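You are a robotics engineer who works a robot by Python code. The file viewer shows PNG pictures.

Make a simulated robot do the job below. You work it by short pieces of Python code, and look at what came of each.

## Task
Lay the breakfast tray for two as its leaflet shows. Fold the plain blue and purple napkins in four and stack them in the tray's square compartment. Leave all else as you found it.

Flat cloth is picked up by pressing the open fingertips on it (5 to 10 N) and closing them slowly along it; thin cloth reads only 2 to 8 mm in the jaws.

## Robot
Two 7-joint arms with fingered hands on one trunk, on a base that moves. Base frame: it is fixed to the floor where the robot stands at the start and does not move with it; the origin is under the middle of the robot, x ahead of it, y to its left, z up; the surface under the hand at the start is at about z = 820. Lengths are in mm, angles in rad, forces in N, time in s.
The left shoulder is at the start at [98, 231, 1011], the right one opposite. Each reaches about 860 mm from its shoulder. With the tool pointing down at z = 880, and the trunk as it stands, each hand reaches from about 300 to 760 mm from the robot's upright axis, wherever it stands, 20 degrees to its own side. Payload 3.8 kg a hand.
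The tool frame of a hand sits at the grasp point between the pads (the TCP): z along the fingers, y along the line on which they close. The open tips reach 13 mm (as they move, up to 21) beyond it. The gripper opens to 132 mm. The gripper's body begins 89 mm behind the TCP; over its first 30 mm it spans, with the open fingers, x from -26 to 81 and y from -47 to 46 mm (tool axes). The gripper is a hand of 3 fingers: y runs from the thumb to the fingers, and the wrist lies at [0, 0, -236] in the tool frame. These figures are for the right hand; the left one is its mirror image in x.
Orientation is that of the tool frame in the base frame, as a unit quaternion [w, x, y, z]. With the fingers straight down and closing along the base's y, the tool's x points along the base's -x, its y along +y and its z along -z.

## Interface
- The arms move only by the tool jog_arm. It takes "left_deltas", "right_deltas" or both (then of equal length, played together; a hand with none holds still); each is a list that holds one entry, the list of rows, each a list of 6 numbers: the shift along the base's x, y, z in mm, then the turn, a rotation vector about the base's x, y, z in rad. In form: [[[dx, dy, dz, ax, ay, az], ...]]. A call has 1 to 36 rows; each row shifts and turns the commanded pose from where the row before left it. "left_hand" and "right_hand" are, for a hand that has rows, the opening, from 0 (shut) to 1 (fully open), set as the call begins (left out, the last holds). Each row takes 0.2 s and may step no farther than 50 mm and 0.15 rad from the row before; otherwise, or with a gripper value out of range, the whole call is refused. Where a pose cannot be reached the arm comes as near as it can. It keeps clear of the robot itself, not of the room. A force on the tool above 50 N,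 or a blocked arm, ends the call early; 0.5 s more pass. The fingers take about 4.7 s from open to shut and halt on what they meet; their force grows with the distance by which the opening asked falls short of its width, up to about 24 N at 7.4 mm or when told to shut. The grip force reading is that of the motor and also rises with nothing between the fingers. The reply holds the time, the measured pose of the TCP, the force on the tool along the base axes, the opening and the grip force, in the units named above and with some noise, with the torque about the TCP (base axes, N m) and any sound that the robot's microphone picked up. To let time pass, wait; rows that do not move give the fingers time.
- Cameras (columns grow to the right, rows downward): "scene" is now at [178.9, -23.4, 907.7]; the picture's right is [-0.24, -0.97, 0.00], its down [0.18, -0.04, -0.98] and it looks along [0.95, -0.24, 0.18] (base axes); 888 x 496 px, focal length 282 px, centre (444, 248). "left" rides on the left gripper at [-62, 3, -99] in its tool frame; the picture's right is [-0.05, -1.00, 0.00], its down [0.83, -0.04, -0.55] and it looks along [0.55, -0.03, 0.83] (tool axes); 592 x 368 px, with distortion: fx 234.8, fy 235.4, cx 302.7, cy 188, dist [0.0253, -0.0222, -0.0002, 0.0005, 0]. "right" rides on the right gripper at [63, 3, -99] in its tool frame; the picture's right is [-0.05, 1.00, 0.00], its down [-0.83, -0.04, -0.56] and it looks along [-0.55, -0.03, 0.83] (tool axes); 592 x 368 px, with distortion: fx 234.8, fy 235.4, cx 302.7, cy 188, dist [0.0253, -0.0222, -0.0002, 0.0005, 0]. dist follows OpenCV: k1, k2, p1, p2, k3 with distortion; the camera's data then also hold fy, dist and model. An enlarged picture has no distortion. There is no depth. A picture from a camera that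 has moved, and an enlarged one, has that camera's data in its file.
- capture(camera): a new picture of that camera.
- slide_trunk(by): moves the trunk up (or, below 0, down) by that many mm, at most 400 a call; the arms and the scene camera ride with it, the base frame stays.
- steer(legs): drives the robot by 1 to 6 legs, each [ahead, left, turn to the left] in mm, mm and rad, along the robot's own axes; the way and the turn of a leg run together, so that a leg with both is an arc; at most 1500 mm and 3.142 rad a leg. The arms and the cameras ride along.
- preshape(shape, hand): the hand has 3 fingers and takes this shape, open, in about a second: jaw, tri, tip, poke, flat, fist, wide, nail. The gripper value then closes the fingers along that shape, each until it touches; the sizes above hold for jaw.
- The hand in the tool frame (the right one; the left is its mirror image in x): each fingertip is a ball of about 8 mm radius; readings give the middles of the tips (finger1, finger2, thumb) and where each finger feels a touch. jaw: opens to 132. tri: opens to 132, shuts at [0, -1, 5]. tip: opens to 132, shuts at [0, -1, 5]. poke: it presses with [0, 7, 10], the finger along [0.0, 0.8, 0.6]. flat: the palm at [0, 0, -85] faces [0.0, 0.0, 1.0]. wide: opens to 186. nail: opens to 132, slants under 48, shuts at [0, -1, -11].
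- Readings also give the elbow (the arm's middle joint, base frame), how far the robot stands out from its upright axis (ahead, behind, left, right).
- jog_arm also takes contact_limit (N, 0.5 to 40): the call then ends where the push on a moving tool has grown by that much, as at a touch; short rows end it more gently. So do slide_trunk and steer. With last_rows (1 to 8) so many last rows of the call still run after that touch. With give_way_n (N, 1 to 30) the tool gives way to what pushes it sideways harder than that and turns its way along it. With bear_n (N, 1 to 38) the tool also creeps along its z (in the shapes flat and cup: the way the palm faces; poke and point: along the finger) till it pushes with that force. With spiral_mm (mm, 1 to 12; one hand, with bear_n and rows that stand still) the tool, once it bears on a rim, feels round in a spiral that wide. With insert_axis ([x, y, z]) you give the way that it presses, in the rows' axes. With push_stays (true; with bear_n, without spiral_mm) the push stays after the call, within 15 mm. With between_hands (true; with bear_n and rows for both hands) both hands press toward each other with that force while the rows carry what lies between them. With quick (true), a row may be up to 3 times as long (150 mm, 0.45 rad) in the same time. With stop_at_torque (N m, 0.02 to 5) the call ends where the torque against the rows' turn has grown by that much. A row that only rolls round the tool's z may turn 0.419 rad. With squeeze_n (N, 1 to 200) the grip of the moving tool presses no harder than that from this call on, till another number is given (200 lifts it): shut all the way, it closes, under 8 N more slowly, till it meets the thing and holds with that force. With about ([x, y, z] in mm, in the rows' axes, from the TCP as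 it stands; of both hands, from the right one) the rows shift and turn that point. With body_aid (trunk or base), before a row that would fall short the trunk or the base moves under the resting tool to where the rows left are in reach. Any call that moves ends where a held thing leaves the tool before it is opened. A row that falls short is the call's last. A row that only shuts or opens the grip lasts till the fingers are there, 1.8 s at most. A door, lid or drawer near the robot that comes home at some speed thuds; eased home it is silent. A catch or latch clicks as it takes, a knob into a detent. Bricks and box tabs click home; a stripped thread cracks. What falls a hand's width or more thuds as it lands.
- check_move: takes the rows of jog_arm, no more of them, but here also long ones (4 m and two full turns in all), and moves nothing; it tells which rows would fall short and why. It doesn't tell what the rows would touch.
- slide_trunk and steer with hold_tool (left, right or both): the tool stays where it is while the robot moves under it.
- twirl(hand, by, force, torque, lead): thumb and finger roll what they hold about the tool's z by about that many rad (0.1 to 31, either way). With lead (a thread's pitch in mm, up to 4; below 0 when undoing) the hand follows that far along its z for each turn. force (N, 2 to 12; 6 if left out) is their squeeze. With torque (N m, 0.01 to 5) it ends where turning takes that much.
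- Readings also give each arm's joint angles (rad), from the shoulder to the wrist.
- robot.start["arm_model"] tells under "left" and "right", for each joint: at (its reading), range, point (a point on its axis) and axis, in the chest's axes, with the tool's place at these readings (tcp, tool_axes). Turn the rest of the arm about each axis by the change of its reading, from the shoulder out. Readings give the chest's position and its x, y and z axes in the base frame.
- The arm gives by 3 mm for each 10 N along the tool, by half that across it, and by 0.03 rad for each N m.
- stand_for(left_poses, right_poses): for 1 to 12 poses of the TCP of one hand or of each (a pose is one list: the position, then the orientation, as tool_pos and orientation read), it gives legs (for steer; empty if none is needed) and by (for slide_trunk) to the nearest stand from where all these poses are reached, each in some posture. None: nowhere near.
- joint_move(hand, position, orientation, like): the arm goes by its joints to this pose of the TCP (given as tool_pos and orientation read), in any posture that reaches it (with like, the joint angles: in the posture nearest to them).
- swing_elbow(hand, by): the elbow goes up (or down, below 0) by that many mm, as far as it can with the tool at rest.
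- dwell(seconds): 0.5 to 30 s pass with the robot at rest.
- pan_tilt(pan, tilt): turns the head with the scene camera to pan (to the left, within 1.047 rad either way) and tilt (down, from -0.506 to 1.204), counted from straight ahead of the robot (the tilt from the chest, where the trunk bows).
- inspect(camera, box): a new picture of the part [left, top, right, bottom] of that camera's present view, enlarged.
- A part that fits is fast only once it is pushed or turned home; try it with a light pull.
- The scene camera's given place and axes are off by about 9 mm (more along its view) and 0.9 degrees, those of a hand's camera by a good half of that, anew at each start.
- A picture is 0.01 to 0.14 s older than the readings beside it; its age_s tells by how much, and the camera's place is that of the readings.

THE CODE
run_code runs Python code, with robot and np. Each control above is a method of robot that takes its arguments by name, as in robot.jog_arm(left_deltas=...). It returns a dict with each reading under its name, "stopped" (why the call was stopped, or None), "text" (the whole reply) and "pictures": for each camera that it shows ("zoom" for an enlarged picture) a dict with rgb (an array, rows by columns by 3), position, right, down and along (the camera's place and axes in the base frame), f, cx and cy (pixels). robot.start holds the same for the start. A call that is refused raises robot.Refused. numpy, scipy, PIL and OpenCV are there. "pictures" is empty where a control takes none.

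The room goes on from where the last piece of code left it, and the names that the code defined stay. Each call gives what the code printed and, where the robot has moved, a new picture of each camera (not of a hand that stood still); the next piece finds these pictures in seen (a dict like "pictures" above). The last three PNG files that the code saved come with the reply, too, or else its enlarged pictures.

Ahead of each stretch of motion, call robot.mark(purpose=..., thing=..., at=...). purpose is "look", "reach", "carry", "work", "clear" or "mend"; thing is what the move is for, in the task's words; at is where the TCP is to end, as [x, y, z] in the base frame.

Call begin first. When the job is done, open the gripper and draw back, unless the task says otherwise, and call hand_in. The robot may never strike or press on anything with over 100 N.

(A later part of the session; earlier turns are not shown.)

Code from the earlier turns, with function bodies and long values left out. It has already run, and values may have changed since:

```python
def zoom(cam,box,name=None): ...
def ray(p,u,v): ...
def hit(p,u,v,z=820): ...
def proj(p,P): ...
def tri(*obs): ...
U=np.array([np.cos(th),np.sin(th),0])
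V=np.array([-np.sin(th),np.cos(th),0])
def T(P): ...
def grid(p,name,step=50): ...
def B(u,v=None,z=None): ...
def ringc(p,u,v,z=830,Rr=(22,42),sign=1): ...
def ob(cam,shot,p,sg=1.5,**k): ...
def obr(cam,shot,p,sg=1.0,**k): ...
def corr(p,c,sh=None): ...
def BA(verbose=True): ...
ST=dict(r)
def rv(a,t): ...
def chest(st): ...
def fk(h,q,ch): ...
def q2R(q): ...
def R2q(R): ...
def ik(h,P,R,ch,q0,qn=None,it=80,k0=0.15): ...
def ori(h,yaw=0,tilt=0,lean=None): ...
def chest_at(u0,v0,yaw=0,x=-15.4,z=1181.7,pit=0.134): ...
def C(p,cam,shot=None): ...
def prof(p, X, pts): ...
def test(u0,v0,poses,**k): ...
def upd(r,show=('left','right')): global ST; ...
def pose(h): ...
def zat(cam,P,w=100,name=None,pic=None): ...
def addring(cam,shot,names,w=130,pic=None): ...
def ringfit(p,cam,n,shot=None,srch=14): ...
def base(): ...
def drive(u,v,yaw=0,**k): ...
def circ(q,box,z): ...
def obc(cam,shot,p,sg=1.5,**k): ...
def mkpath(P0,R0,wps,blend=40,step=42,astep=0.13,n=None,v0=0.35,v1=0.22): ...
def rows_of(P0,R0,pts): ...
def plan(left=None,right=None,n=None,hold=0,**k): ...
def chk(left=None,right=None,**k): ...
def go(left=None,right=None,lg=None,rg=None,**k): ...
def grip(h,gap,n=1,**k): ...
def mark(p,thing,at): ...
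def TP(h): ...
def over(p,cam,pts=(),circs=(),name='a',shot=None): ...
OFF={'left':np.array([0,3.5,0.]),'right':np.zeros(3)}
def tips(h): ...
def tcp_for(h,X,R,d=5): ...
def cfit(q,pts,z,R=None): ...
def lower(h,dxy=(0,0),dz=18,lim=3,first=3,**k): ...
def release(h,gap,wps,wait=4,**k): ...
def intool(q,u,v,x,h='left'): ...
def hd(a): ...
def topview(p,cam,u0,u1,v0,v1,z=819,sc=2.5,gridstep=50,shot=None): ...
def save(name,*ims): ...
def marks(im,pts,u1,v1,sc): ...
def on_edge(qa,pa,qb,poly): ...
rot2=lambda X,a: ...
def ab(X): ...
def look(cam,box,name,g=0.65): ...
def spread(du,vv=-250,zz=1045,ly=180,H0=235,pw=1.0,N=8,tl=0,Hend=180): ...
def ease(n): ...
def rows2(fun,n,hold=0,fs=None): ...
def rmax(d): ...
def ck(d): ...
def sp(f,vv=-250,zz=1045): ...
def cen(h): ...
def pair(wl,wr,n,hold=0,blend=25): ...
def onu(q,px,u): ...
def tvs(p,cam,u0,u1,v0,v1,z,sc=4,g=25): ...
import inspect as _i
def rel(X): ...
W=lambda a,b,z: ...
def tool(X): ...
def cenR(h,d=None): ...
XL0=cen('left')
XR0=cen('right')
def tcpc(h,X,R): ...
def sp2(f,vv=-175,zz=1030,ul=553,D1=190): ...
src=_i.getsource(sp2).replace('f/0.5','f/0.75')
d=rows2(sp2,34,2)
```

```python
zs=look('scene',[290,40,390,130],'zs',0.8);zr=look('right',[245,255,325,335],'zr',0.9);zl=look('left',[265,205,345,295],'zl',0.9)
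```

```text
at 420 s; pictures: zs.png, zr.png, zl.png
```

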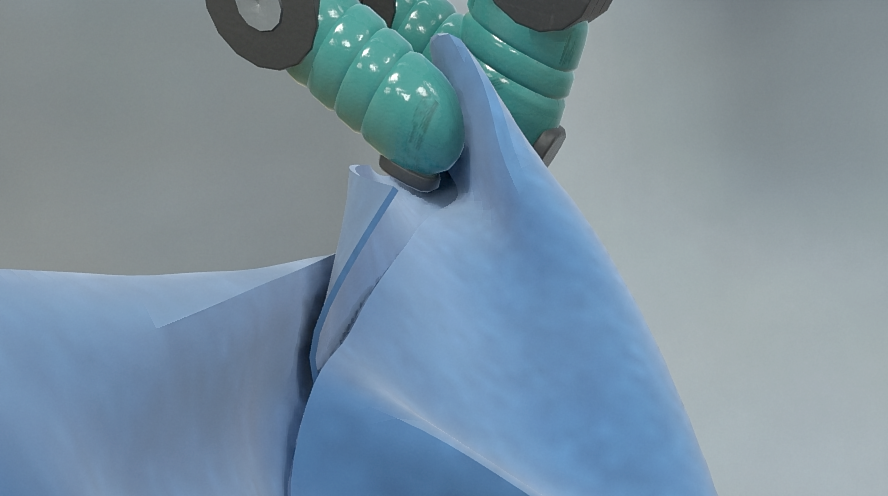

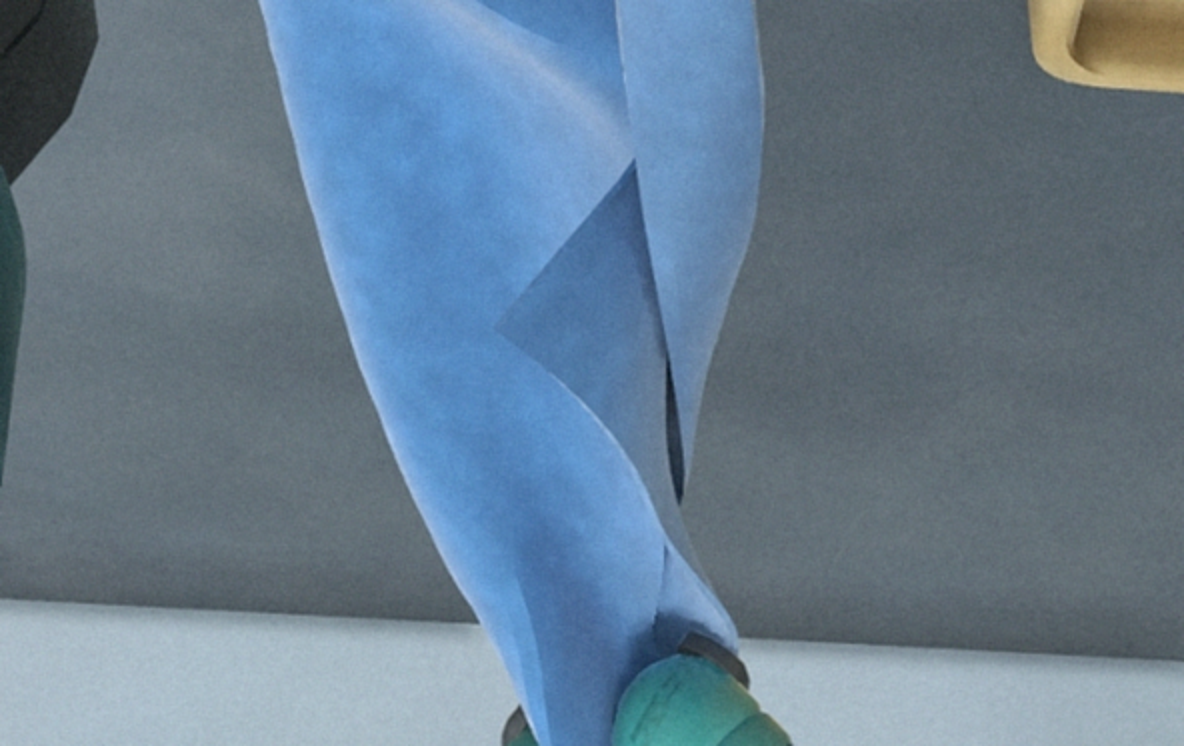

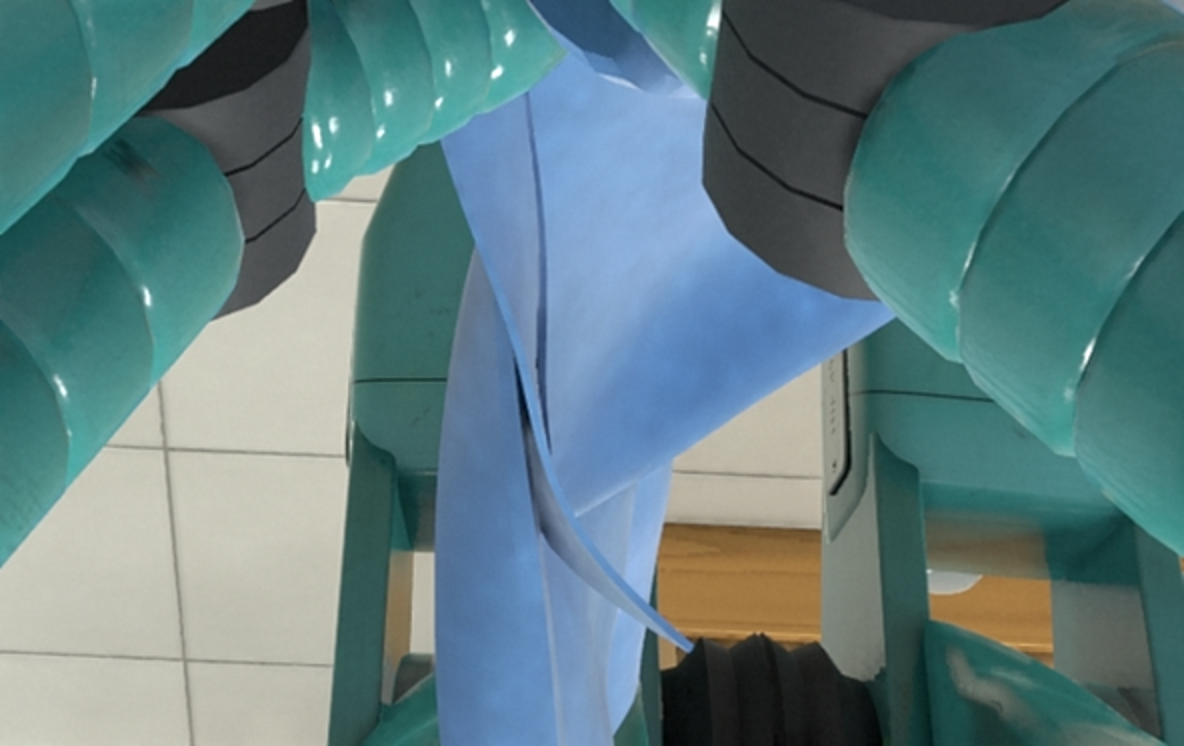

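```python
qs=C(zs,'scene');qr=C(zr,'right');ql=C(zl,'left')
X,e=tri((qr,500/2,330/2),(ql,690/2,648/2));print('corner',T(X),e,proj(qs,X))
X,e=tri((qr,635/2,160/2),(ql,545/2,535/2));print('c2',T(X),e,proj(qs,X))
X,e=tri((qr,680/2,500/2),(ql,480/2,250/2));print('c3',T(X),e,proj(qs,X))
print(proj(qs,tips('left')),T(tips('left')))
for uv in [(160,328),(355,168),(395,190),(315,370),(335,255),(445,35)]:
    o,d=ray(qs,*uv);o=T(o);d=T(d);print(uv,[(o+d*(v-o[1])/d[1]).round() for v in(-200,-190,-180,-170)])
zs2=look('scene',[160,40,460,370],'zs',0.8)
zr2=look('right',[200,60,380,260],'zr',0.9);zl2=look('left',[240,140,400,280],'zl',0.9)
```

```text
corner [ 472.  -186.8 1028.3] [1.8, 1.8] [374.3 173.9]
c2 [ 467.1 -175.3 1014.1] [1.2, 1.2] [300.1 316.7]
c3 [ 509.7 -168.9 1021.4] [1.0, 1.0] [351.6 198.2]
[[468.   82.7]
 [402.1 104.6]
 [497.3  94.1]] [[ 564.5 -171.9 1031. ]
 [ 541.4 -168.1 1029.9]
 [ 553.1 -179.7 1030.2]]
(160, 328) [array([ 384., -200., 1028.]), array([ 404., -190., 1024.]), array([ 423., -180., 1021.]), array([ 443., -170., 1017.])]
(355, 168) [array([ 431., -200., 1033.]), array([ 458., -190., 1030.]), array([ 484., -180., 1028.]), array([ 511., -170., 1025.])]
(395, 190) [array([ 441., -200., 1030.]), array([ 469., -190., 1027.]), array([ 497., -180., 1024.]), array([ 525., -170., 1021.])]
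(315, 370) [array([ 410., -200., 1020.]), array([ 433., -190., 1015.]), array([ 456., -180., 1010.]), array([ 479., -170., 1006.])]
(335, 255) [array([ 421., -200., 1027.]), array([ 446., -190., 1024.]), array([ 471., -180., 1020.]), array([ 496., -170., 1016.])]
(445, 35) [array([ 467., -200., 1042.]), array([ 499., -190., 1040.]), array([ 531., -180., 1039.]), array([ 563., -170., 1038.])]
at 420 s; pictures: zs.png, zr.png, zl.png
```

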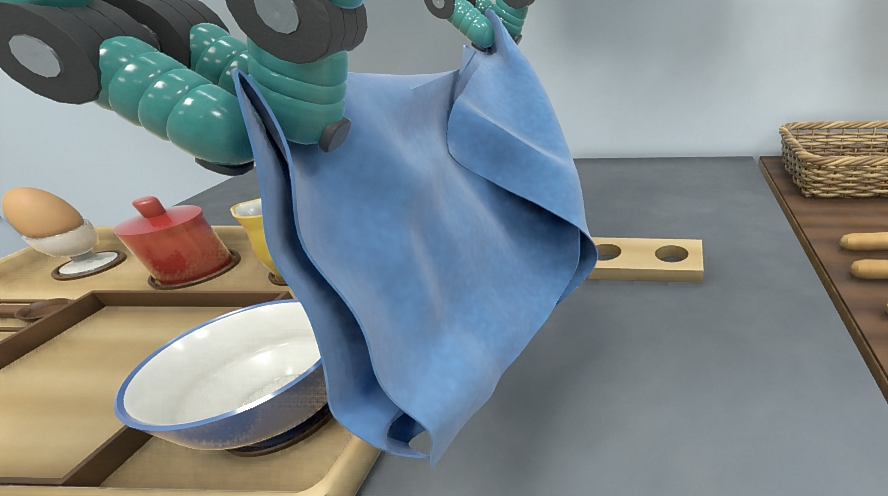

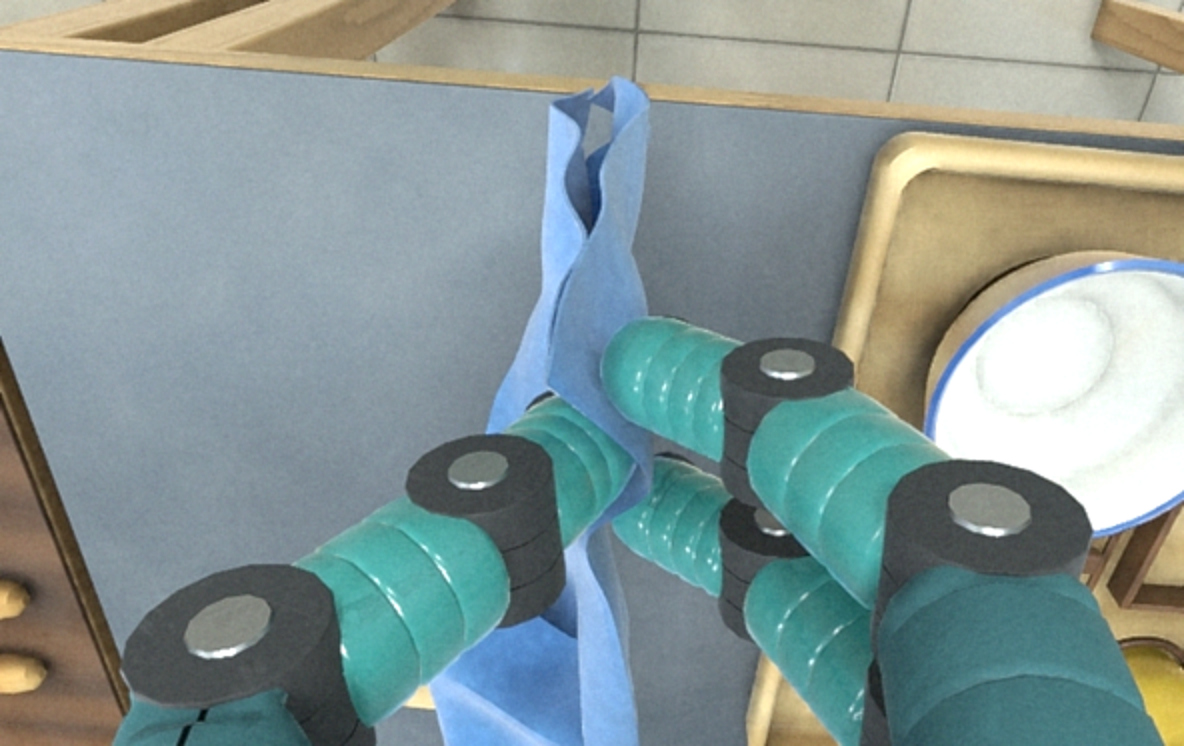

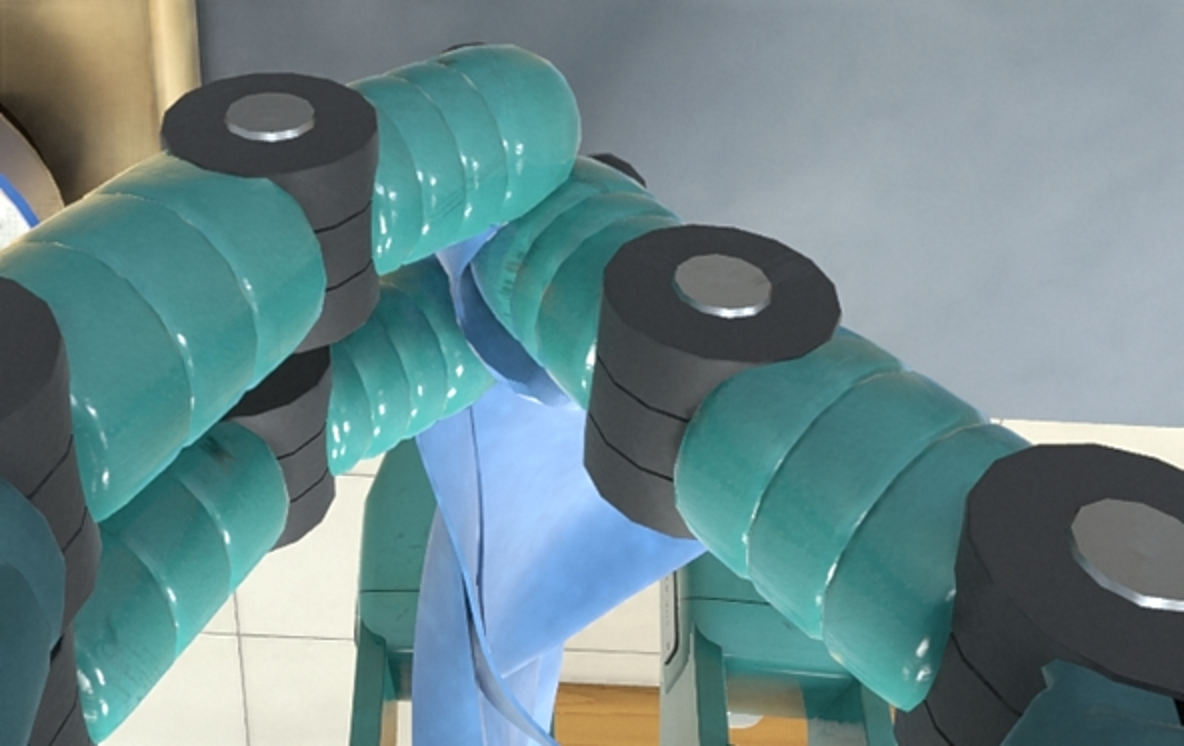

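```python
zs2=look('scene',[230,280,350,360],'zs',0.8)
zr2=look('right',[260,65,330,125],'zr',0.9)
ps=robot.capture(camera='scene')['pictures']['scene'];pr=robot.capture(camera='right')['pictures']['right']
X,e=tri((C(ps,'scene'),302,348),(C(pr,'right'),290,84));print(T(X),e)
```

```text
[ 339.5 -183.9  913.5] [2.3, 2.3]
at 420 s; pictures: zs.png, zr.png
```

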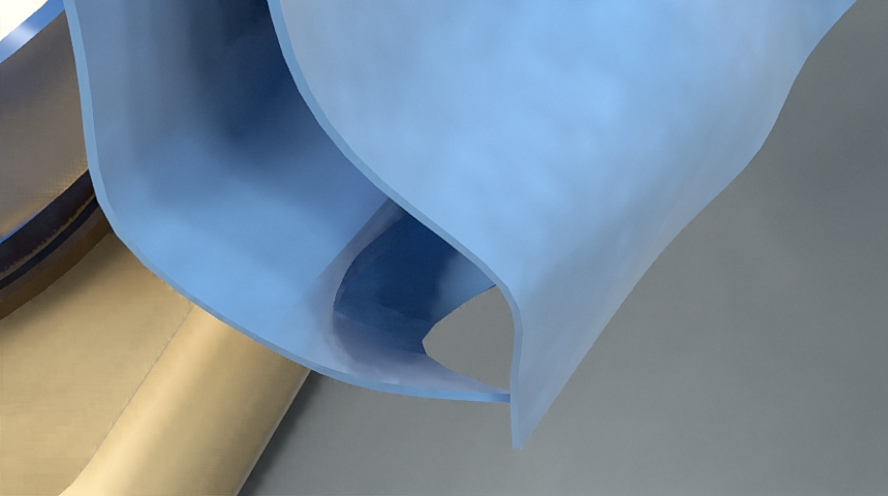

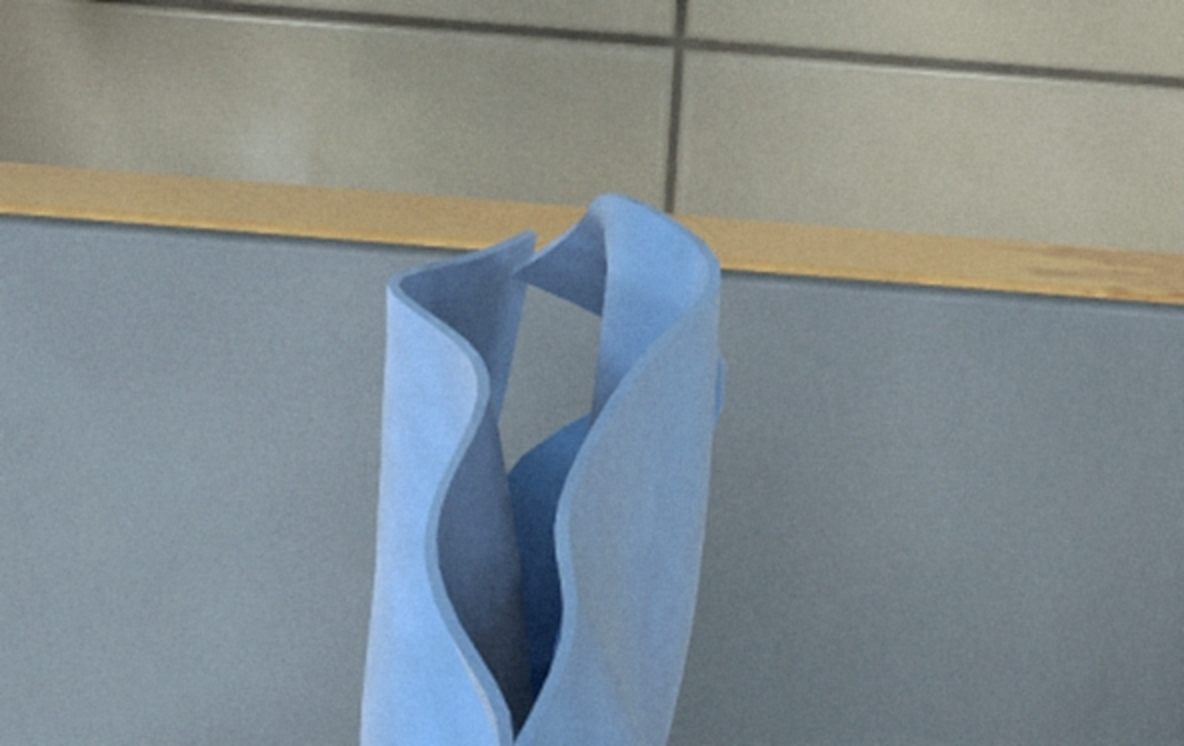

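```python
def lay(wps,D=190,hold=2,n=30,yl=0,yr=-174):
    wl=[(np.array([u+D,v+dl,z+dz]),ori('left',yl,t,ln)) for u,v,z,t,ln,dl,dz in wps]
    wr=[(np.array([u,v-dl,z]),ori('right',yr,t,ln)) for u,v,z,t,ln,dl,dz in wps]
    return pair(wl,wr,n,hold,blend=25)
wps=[(376,-370,985,0,-90,3,0),(376,-385,945,0,-90,4,0),(376,-345,903,8,-90,5,2),(372,-275,868,18,-90,5,3),(362,-205,841,25,-90,5,3)]
d=lay(wps,n=34);ck(d)
```

```text
{'left_deltas': (np.float64(15.0), np.float64(0.035)), 'right_deltas': (np.float64(15.0), np.float64(0.035))} ['every row is in reach']
at 420 s; pictures: scene
```

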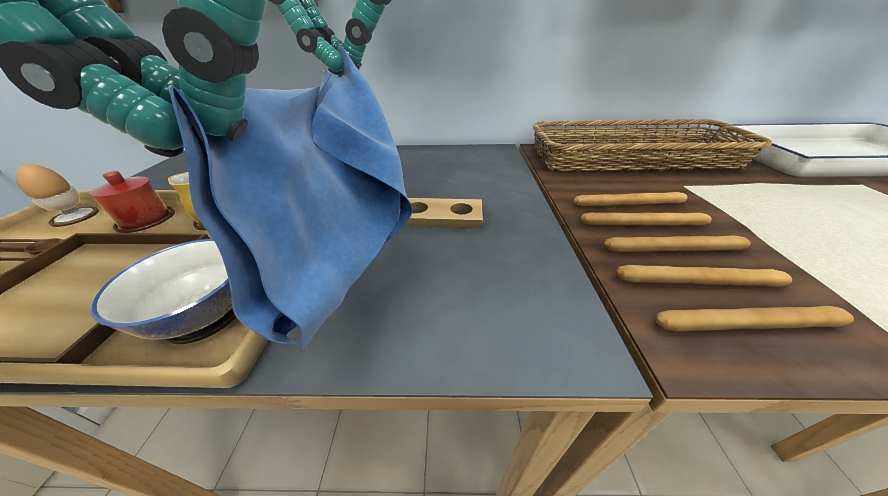

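```python
d=lay([(376,-385,955,0,-90,4,0)],n=12,hold=2)
mark('carry','blue napkin',[376,-385,965])
upd(robot.jog_arm(**d));print(cen('left'),cen('right'))
zs=look('scene',[500,60,800,420],'zs',0.8)
```

```text
t=422.5 stop=None
 left T[ 566.3 -383.2  959.7] F[-0.7 -0.5  0.2] gap 0.0 gf 7.2 q [1.8, 0.08, -1.35, 0.74, -1.48, 1.53, -0.55] elb[ 385. -146. 1206.]
 right T[ 371.8 -386.6  967.5] F[0.6 0.2 0.6] gap 0.0 gf 6.6 q [2.47, 0.82, -2.33, 2.28, -1.13, 0.66, 2.84] elb[ 305. -570. 1430.]
  left_mean force: [-0.75, -0.4, 0.12] | right_mean force: [0.64, -0.2, 0.54] | left joints allow a turn about the tool's z of: [2.443, -3.491] | right joints allow a turn about the tool's z of: [0.524, -5.934]
[ 566.4 -381.3  954.4] [ 375.2 -388.8  956.2]
at 423 s; pictures: scene, right, left, zs.png
```

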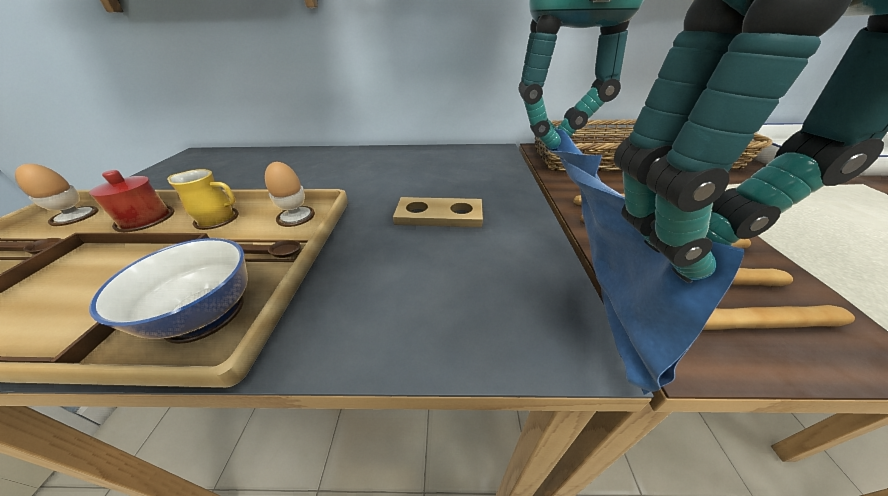

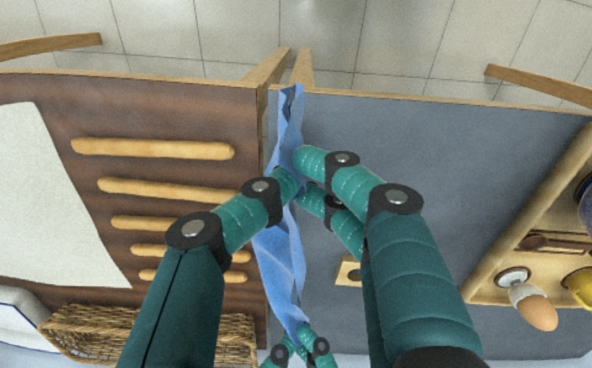

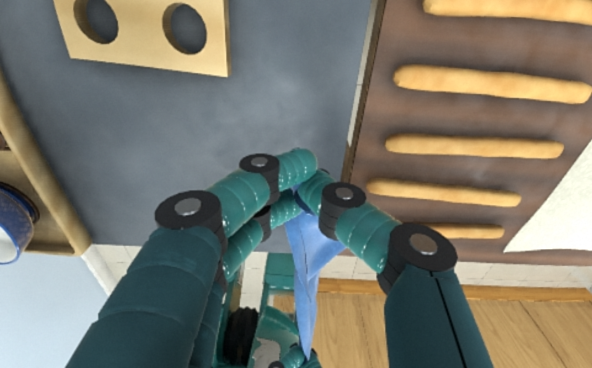

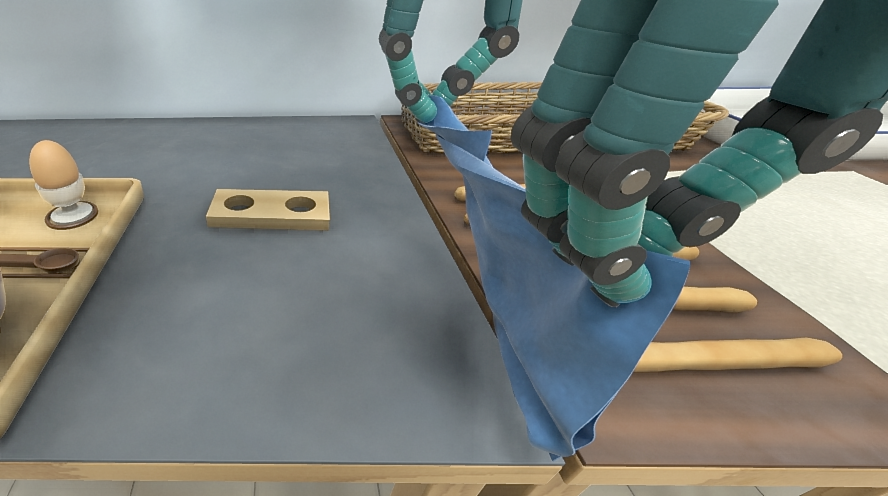

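```python
zs=look('scene',[520,115,640,215],'zs',0.8)
zr=look('right',[235,215,335,355],'zr',0.9);zl=look('left',[265,195,355,315],'zl',0.9)
```

```text
at 423 s; pictures: zs.png, zr.png, zl.png
```

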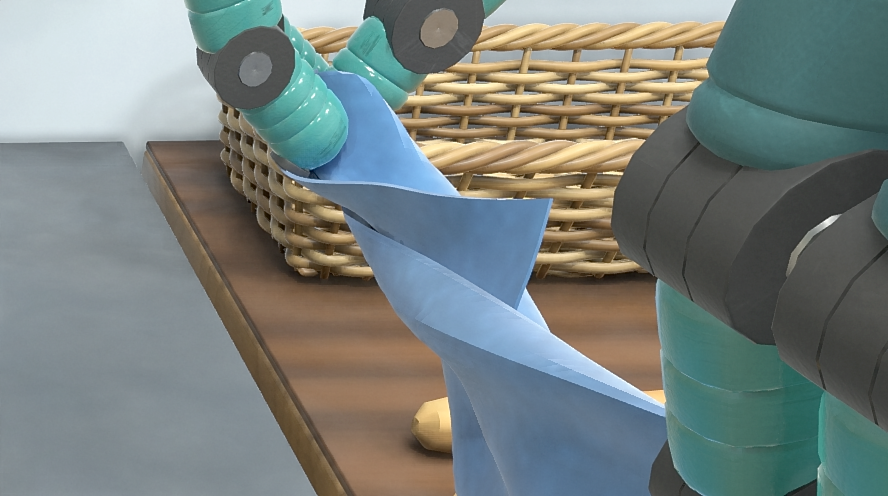

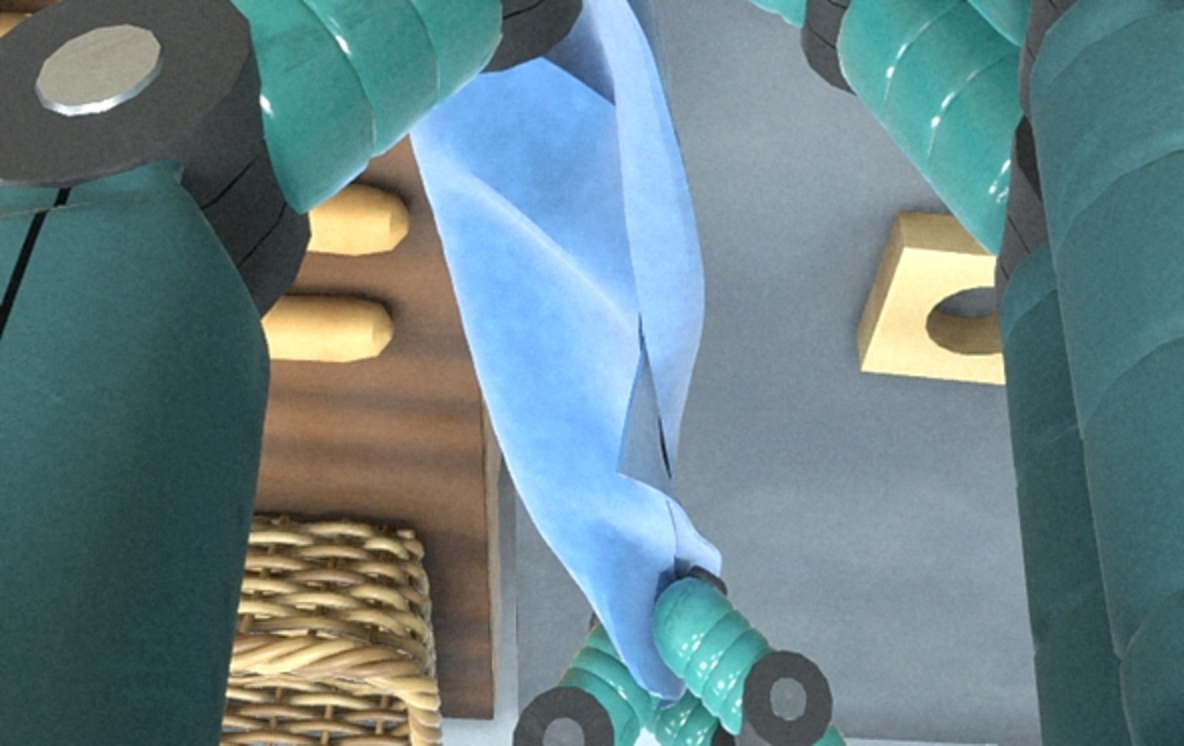

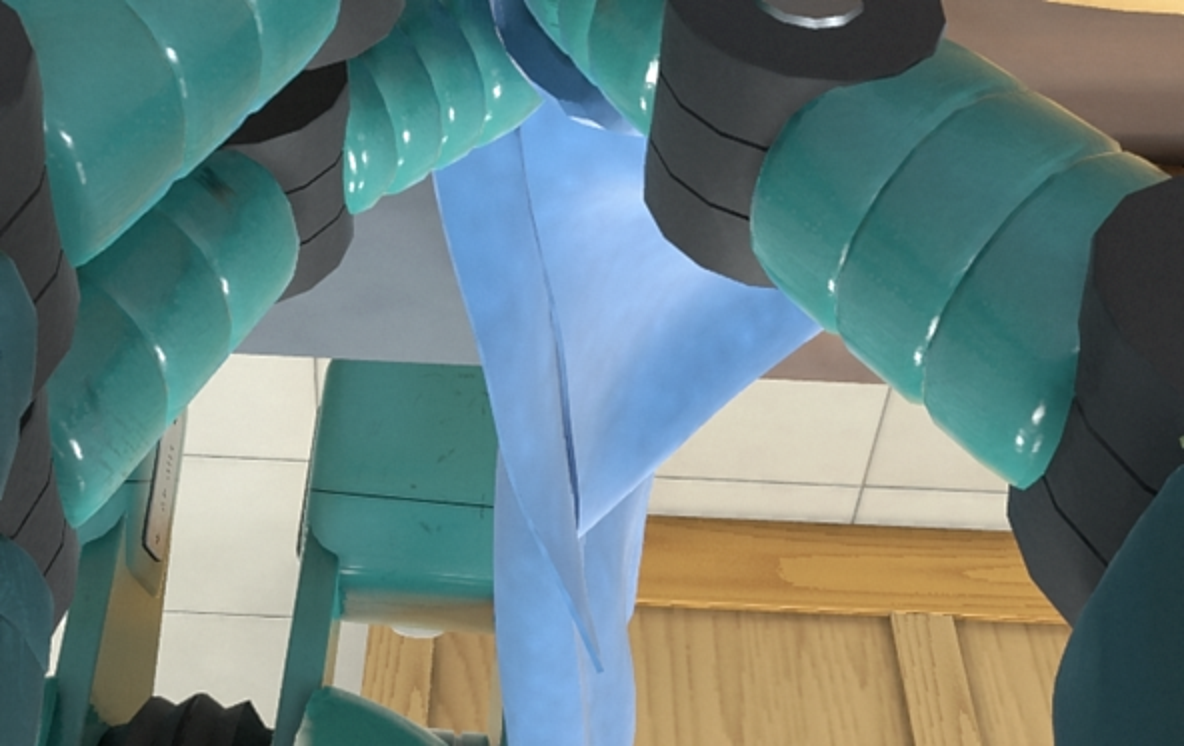

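```python
d=lay(wps[2:],n=16,hold=2)
if ck(d):
    mark('carry','blue napkin',[362,-205,850])
    upd(robot.jog_arm(**d));print(cen('left'),cen('right'))
    zs=look('scene',[300,170,620,440],'zs',0.8)
```

```text
{'left_deltas': (np.float64(16.0), np.float64(0.036)), 'right_deltas': (np.float64(17.0), np.float64(0.036))} ['every row is in reach']
t=426.7 stop=None
 left T[ 551.9 -199.2  849.6] F[-0.8 -1.1  0.2] gap 0.0 gf 7.0 q [1.27, 0.81, -1.25, 1.51, -1.49, 1.06, -0.71] elb[ 360.  123. 1119.]
 right T[ 358.8 -203.1  850.2] F[-0.1 -0.6  0.2] gap 0.0 gf 6.8 q [2.24, -0.13, -2.14, 1.44, -0.84, 1.09, 2.98] elb[ 324. -300. 1287.]
  left_mean force: [-0.76, -0.85, 0.08] | right_mean force: [-0.12, -0.44, 0.34] | left joints allow a turn about the tool's z of: [2.269, -3.665] | right joints allow a turn about the tool's z of: [0.524, -6.109]
[ 552.  -199.7  844.1] [ 362.1 -209.7  840.5]
at 427 s; pictures: scene, right, left, zs.png
```

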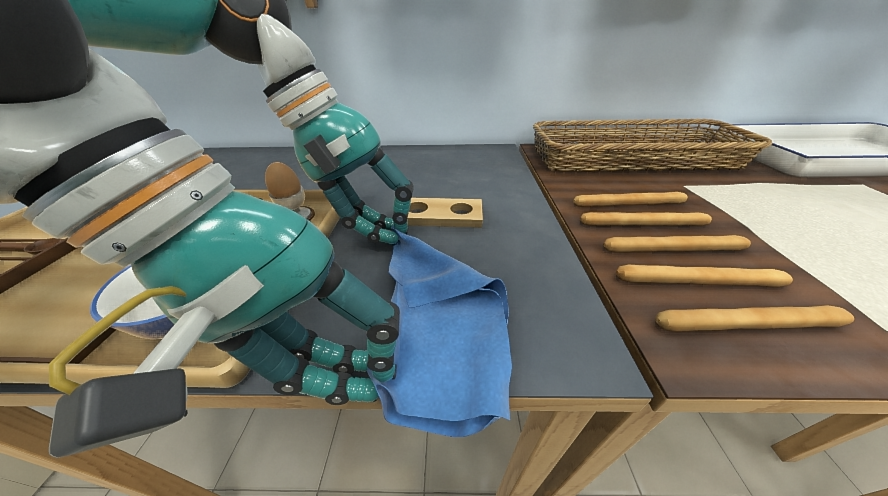

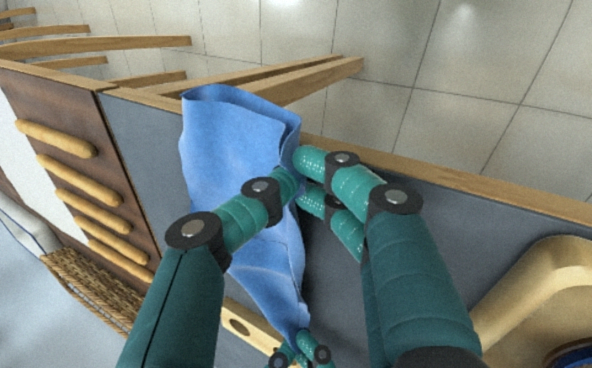

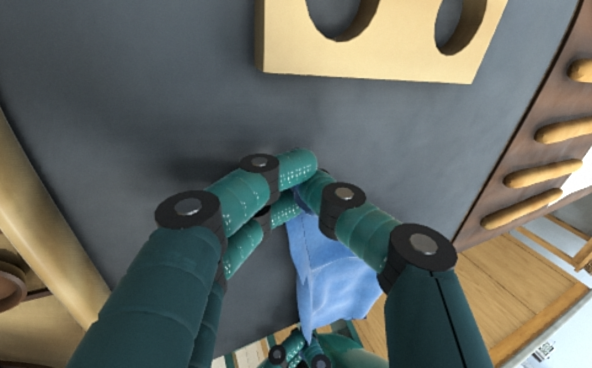

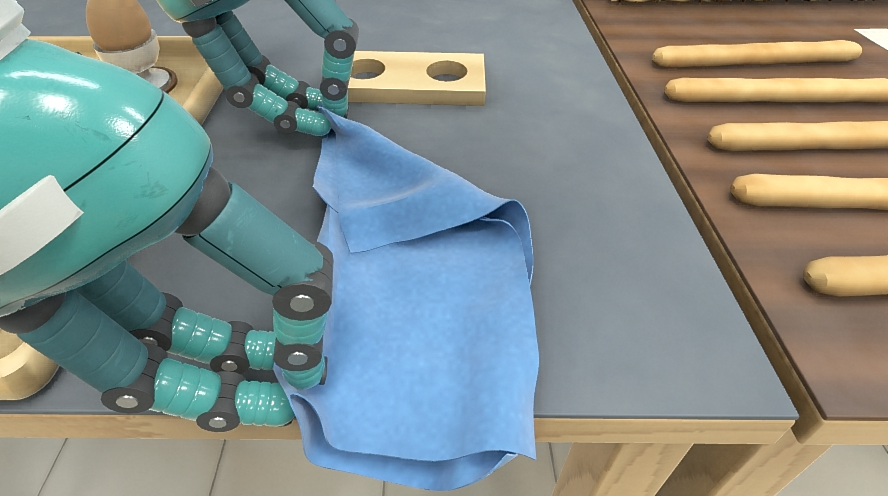

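```python
zs=look('scene',[360,350,540,450],'zs',0.8)
zr=look('right',[160,65,330,200],'zr',0.9)
ps=robot.capture(camera='scene')['pictures']['scene']
save('tv',topview(ps,'scene',310,620,-380,-150,z=820,sc=3,gridstep=25))
```

```text
at 427 s; pictures: zs.png, zr.png, tv.png
```

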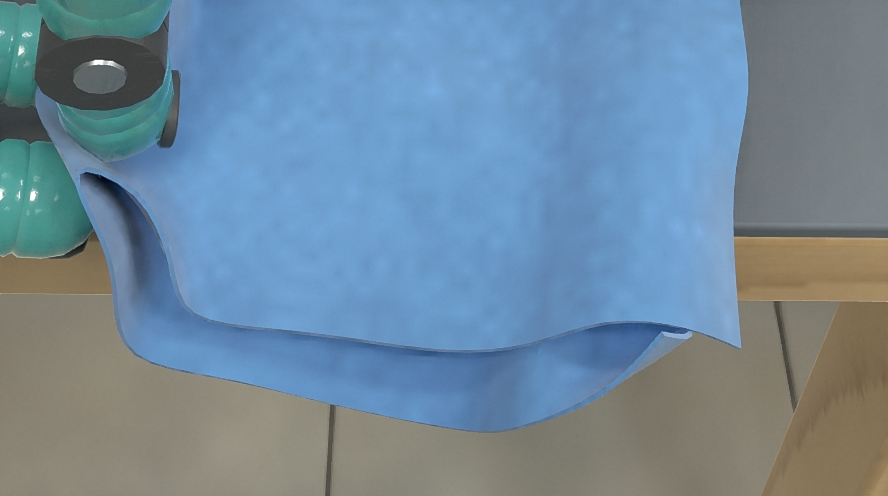

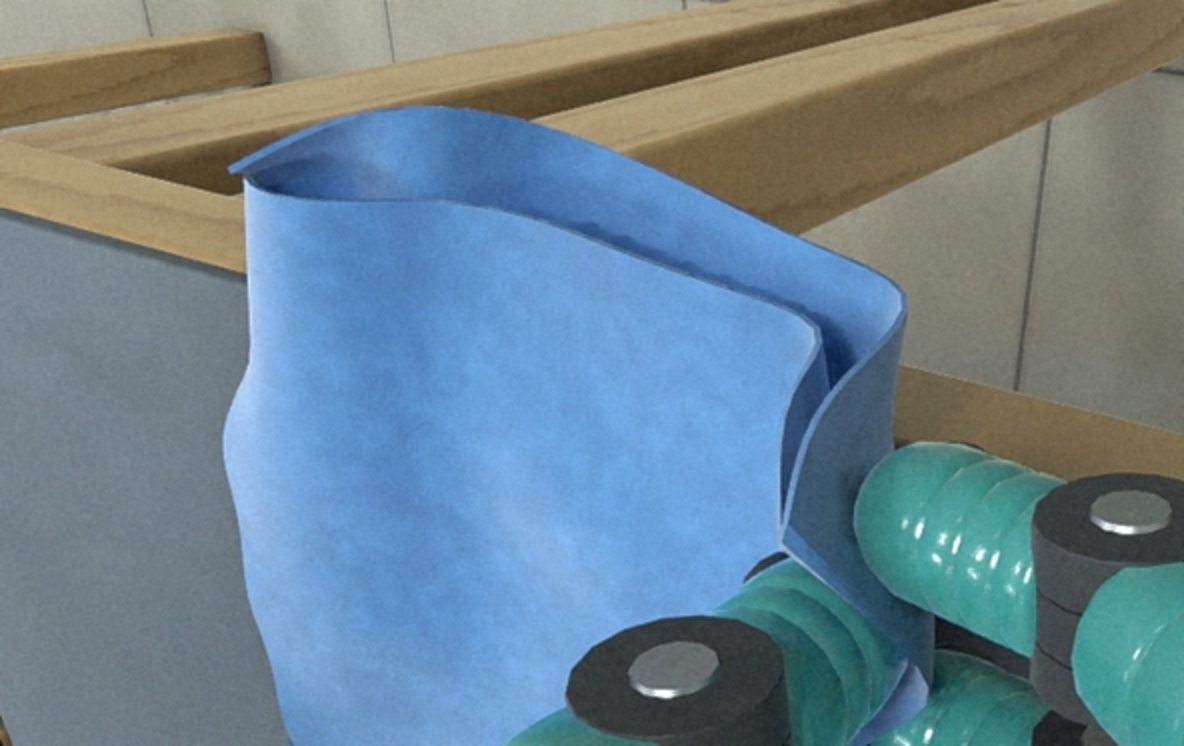

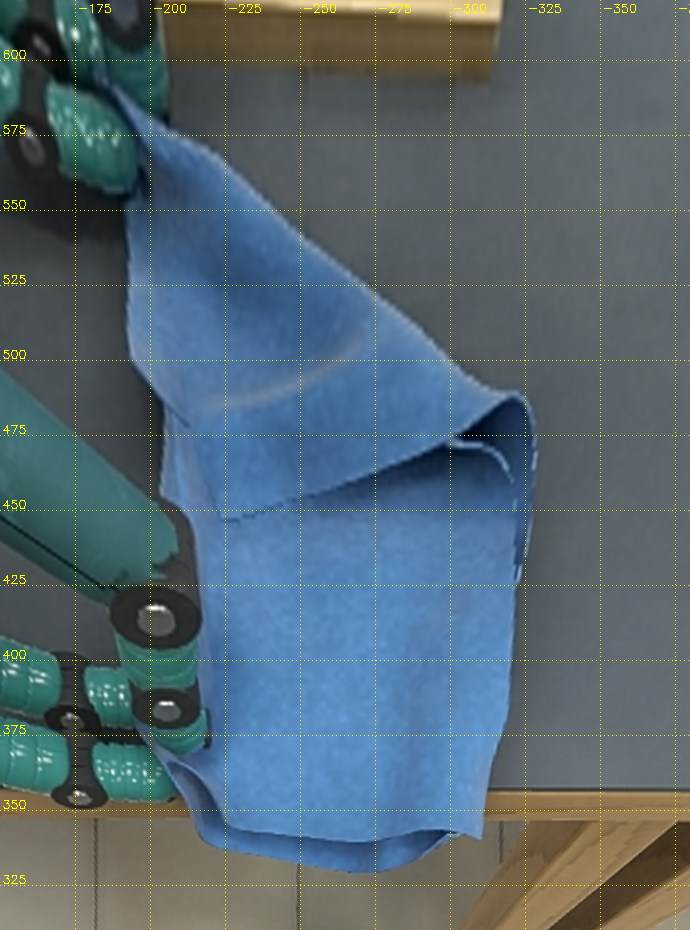

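```python
qs=C(zs,'scene');qr=C(zr,'right')
for nm,a,b in[('topcorner',(740,347),(246,185)),('lowcorner',(690,335),(232,170)),('lowmid',(490,432),(455,107)),('lowfold',(130,352),(905,300)),('topfold',(195,318),(820,330)),('foldcorner',(82,176),(783,545)),('topmid',(480,352),(460,203))]:
    X,e=tri((qs,*a),(qr,b[0]/2,b[1]/2));print(nm,T(X),e)
# table edge in both
for uv in[(100,236),(800,237)]: print('scene edge',T(hit(qs,*uv,817)))
for uv in[(10,210),(240,272),(1000,470)]: print('right edge',T(hit(qr,uv[0]/2,uv[1]/2,817)))
print(T(tips('right')))
```

```text
topcorner [ 341.3 -310.6  817.5] [0.1, 0.1]
lowcorner [ 337.9 -301.7  827.1] [1.3, 1.3]
lowmid [ 327.5 -272.2  820.9] [1.1, 1.1]
lowfold [ 339.3 -217.8  817.4] [0.8, 0.8]
topfold [ 344.  -227.2  818.3] [0.6, 0.6]
foldcorner [ 351.2 -213.6  850.3] [0.0, 0.0]
topmid [ 337.2 -271.   823.2] [1.0, 1.0]
scene edge [ 357.4 -209.8  817. ]
scene edge [ 357.6 -323.1  817. ]
right edge [ 352.9 -360.4  817. ]
right edge [ 353.7 -315.9  817. ]
right edge [ 354.9 -205.2  817. ]
[[ 348.9 -204.7  837.8]
 [ 373.6 -204.   836.3]
 [ 363.  -215.1  843.9]]
at 427 s; pictures: none, as the robot has not moved
```

```python
mark('carry','blue napkin',TP('right')+[-9,0,-2])
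go(left=[(TP('left')+[-9,0,-3],pose('left')[1])],right=[(TP('right')+[-9,0,-2],pose('right')[1])],n=3)
mark('clear','blue napkin',TP('right')+[0,25,50])
d={h+'_deltas':[[[0.]*6]*3+[list(B([0,3,1]))+[0,0,0]]*3+[list(B([0,6,5]))+[0,0,0],list(B([0,5,12]))+[0,0,0],list(B([0,3,16]))+[0,0,0],list(B([0,2,14]))+[0,0,0]] for h in('left','right')}
upd(robot.jog_arm(**d,left_hand=36/132,right_hand=36/132))
zs=look('scene',[330,200,590,460],'zs',0.8)
```

```text
Traceback (most recent call last):
  File "code213", line 4
    d={h+'_deltas':[[[0.]*6]*3+[list(B([0,3,1]))+[0,0,0]]*3+[list(B([0,6,5]))+[0,0,0],list(B([0,5,12]))+[0,0,0],list(B([0,3,16]))+[0,0,0],list(B([0,2,14]))+[0,0,0]] for h in('left','right')}
                                                                                                                                                                                             ^
SyntaxError: closing parenthesis '}' does not match opening parenthesis '['
at 427 s; pictures: none, as the robot has not moved
```

```python
def rws(L): return [[list(map(float,B(x)))+[0.,0.,0.] for x in L]]
print(B([0,0,0]))
rel_=[(0,0,0)]*3+[(0,3,1)]*3+[(0,6,5),(0,5,12),(0,3,16),(0,2,14)]
d={h+'_deltas':rws(rel_) for h in('left','right')}
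mark('carry','blue napkin',TP('right')+[-9,0,-2])
go(left=[(TP('left')+[-9,0,-3],pose('left')[1])],right=[(TP('right')+[-9,0,-2],pose('right')[1])],n=3)
mark('clear','blue napkin',TP('right')+[0,25,50])
upd(robot.jog_arm(**d,left_hand=36/132,right_hand=36/132))
zs=look('scene',[330,200,590,460],'zs',0.8)
```

```text
[0. 0. 0.]
t=427.6 stop=None
 left T[ 542.5 -198.9  847. ] F[-0.3 -0.7  0. ] gap 0.0 gf 6.9 q [1.26, 0.82, -1.25, 1.55, -1.51, 1.05, -0.68] elb[ 357.  128. 1118.]
 right T[ 350.1 -203.   847.5] F[0.4 0.1 0.3] gap 0.0 gf 6.9 q [2.25, -0.14, -2.13, 1.47, -0.84, 1.08, 3.0] elb[ 322. -297. 1288.]
  left joints allow a turn about the tool's z of: [2.269, -3.665] | right joints allow a turn about the tool's z of: [0.349, -6.109]
t=430.7 stop=None
 left T[ 542.7 -174.3  896.2] F[-0.6 -1.4 -0.4] gap 36.1 gf 0.1 q [1.3, 0.92, -1.2, 1.62, -1.44, 1.12, -0.69] elb[ 349.  151. 1145.]
 right T[ 350.  -178.4  898.2] F[-0.2  0.   0.3] gap 35.6 gf 0.1 q [2.33, -0.11, -2.05, 1.42, -0.78, 1.19, 2.96] elb[ 311. -297. 1313.]
  left joints allow a turn about the tool's z of: [2.269, -4.712] | right joints allow a turn about the tool's z of: [0.524, -6.109]
at 431 s; pictures: scene, right, left, zs.png
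```

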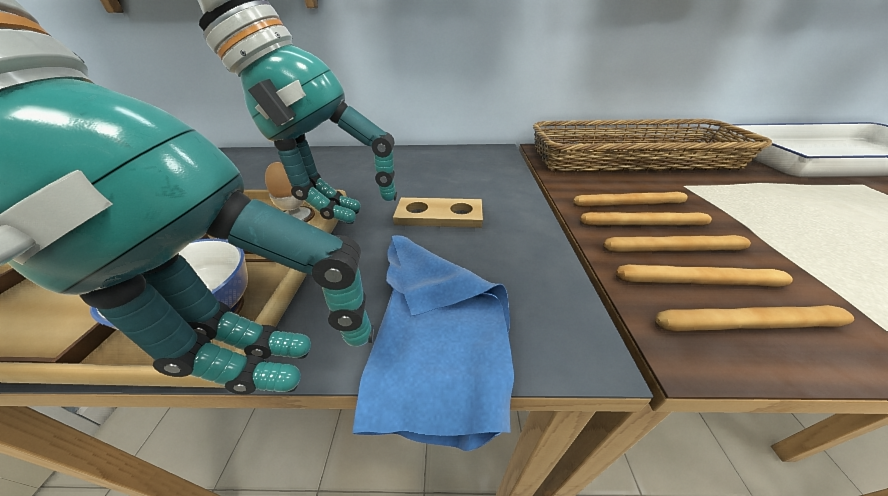

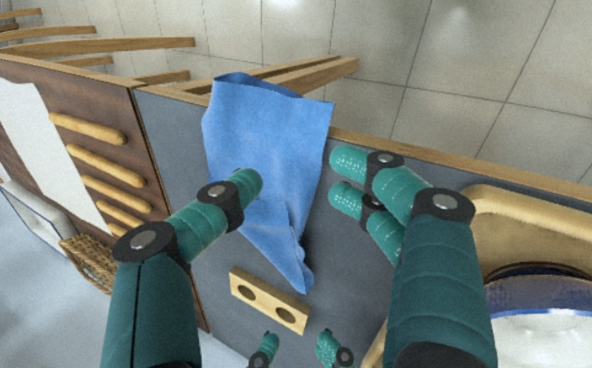

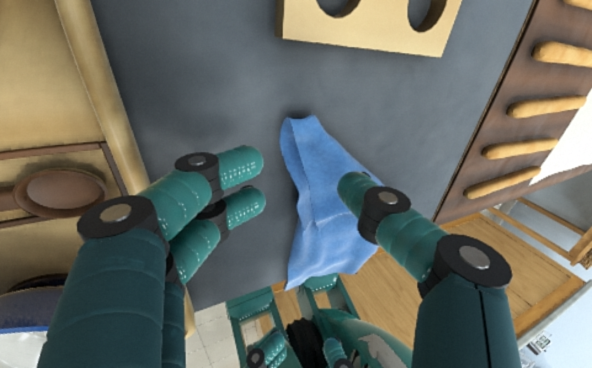

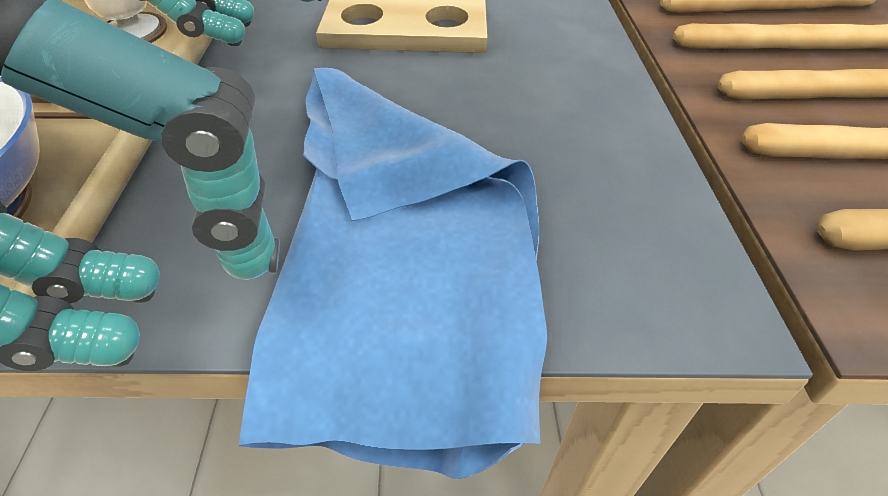

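```python
zr=look('right',[190,55,350,160],'zr',0.9)
qs=C(zs,'scene');qr=C(zr,'right')
def oriS(h,phi,sig=12):
    s=1 if h=='right' else -1
    return rv(V,-np.radians(phi))@rv(U,np.radians(s*sig))@ori(h,-90*s)
for h in('left','right'): R=oriS(h,40);print(h,T(R.T).round(2))
print({k:v for k,v in ST.items() if 'stand' in k or 'base' in k or 'chest' in k or 'trunk' in k})
```

```text
left [[-0.1 -1.   0.2]
 [-0.8  0.  -0.6]
 [ 0.6 -0.2 -0.8]]
right [[ 0.1 -1.  -0.2]
 [-0.8 -0.  -0.6]
 [ 0.6  0.2 -0.8]]
{'trunk travel left (down, up)': [-480.0, 1.0], 'stands out': [570.0, 280.0, 480.0, 320.0], 'chest position': [-23.5, -266.3, 1182.3], 'chest axes': [[0.9629, -0.2367, -0.1293], [0.2387, 0.9711, 0.0], [0.1256, -0.0309, 0.9916]]}
at 431 s; pictures: zr.png
```

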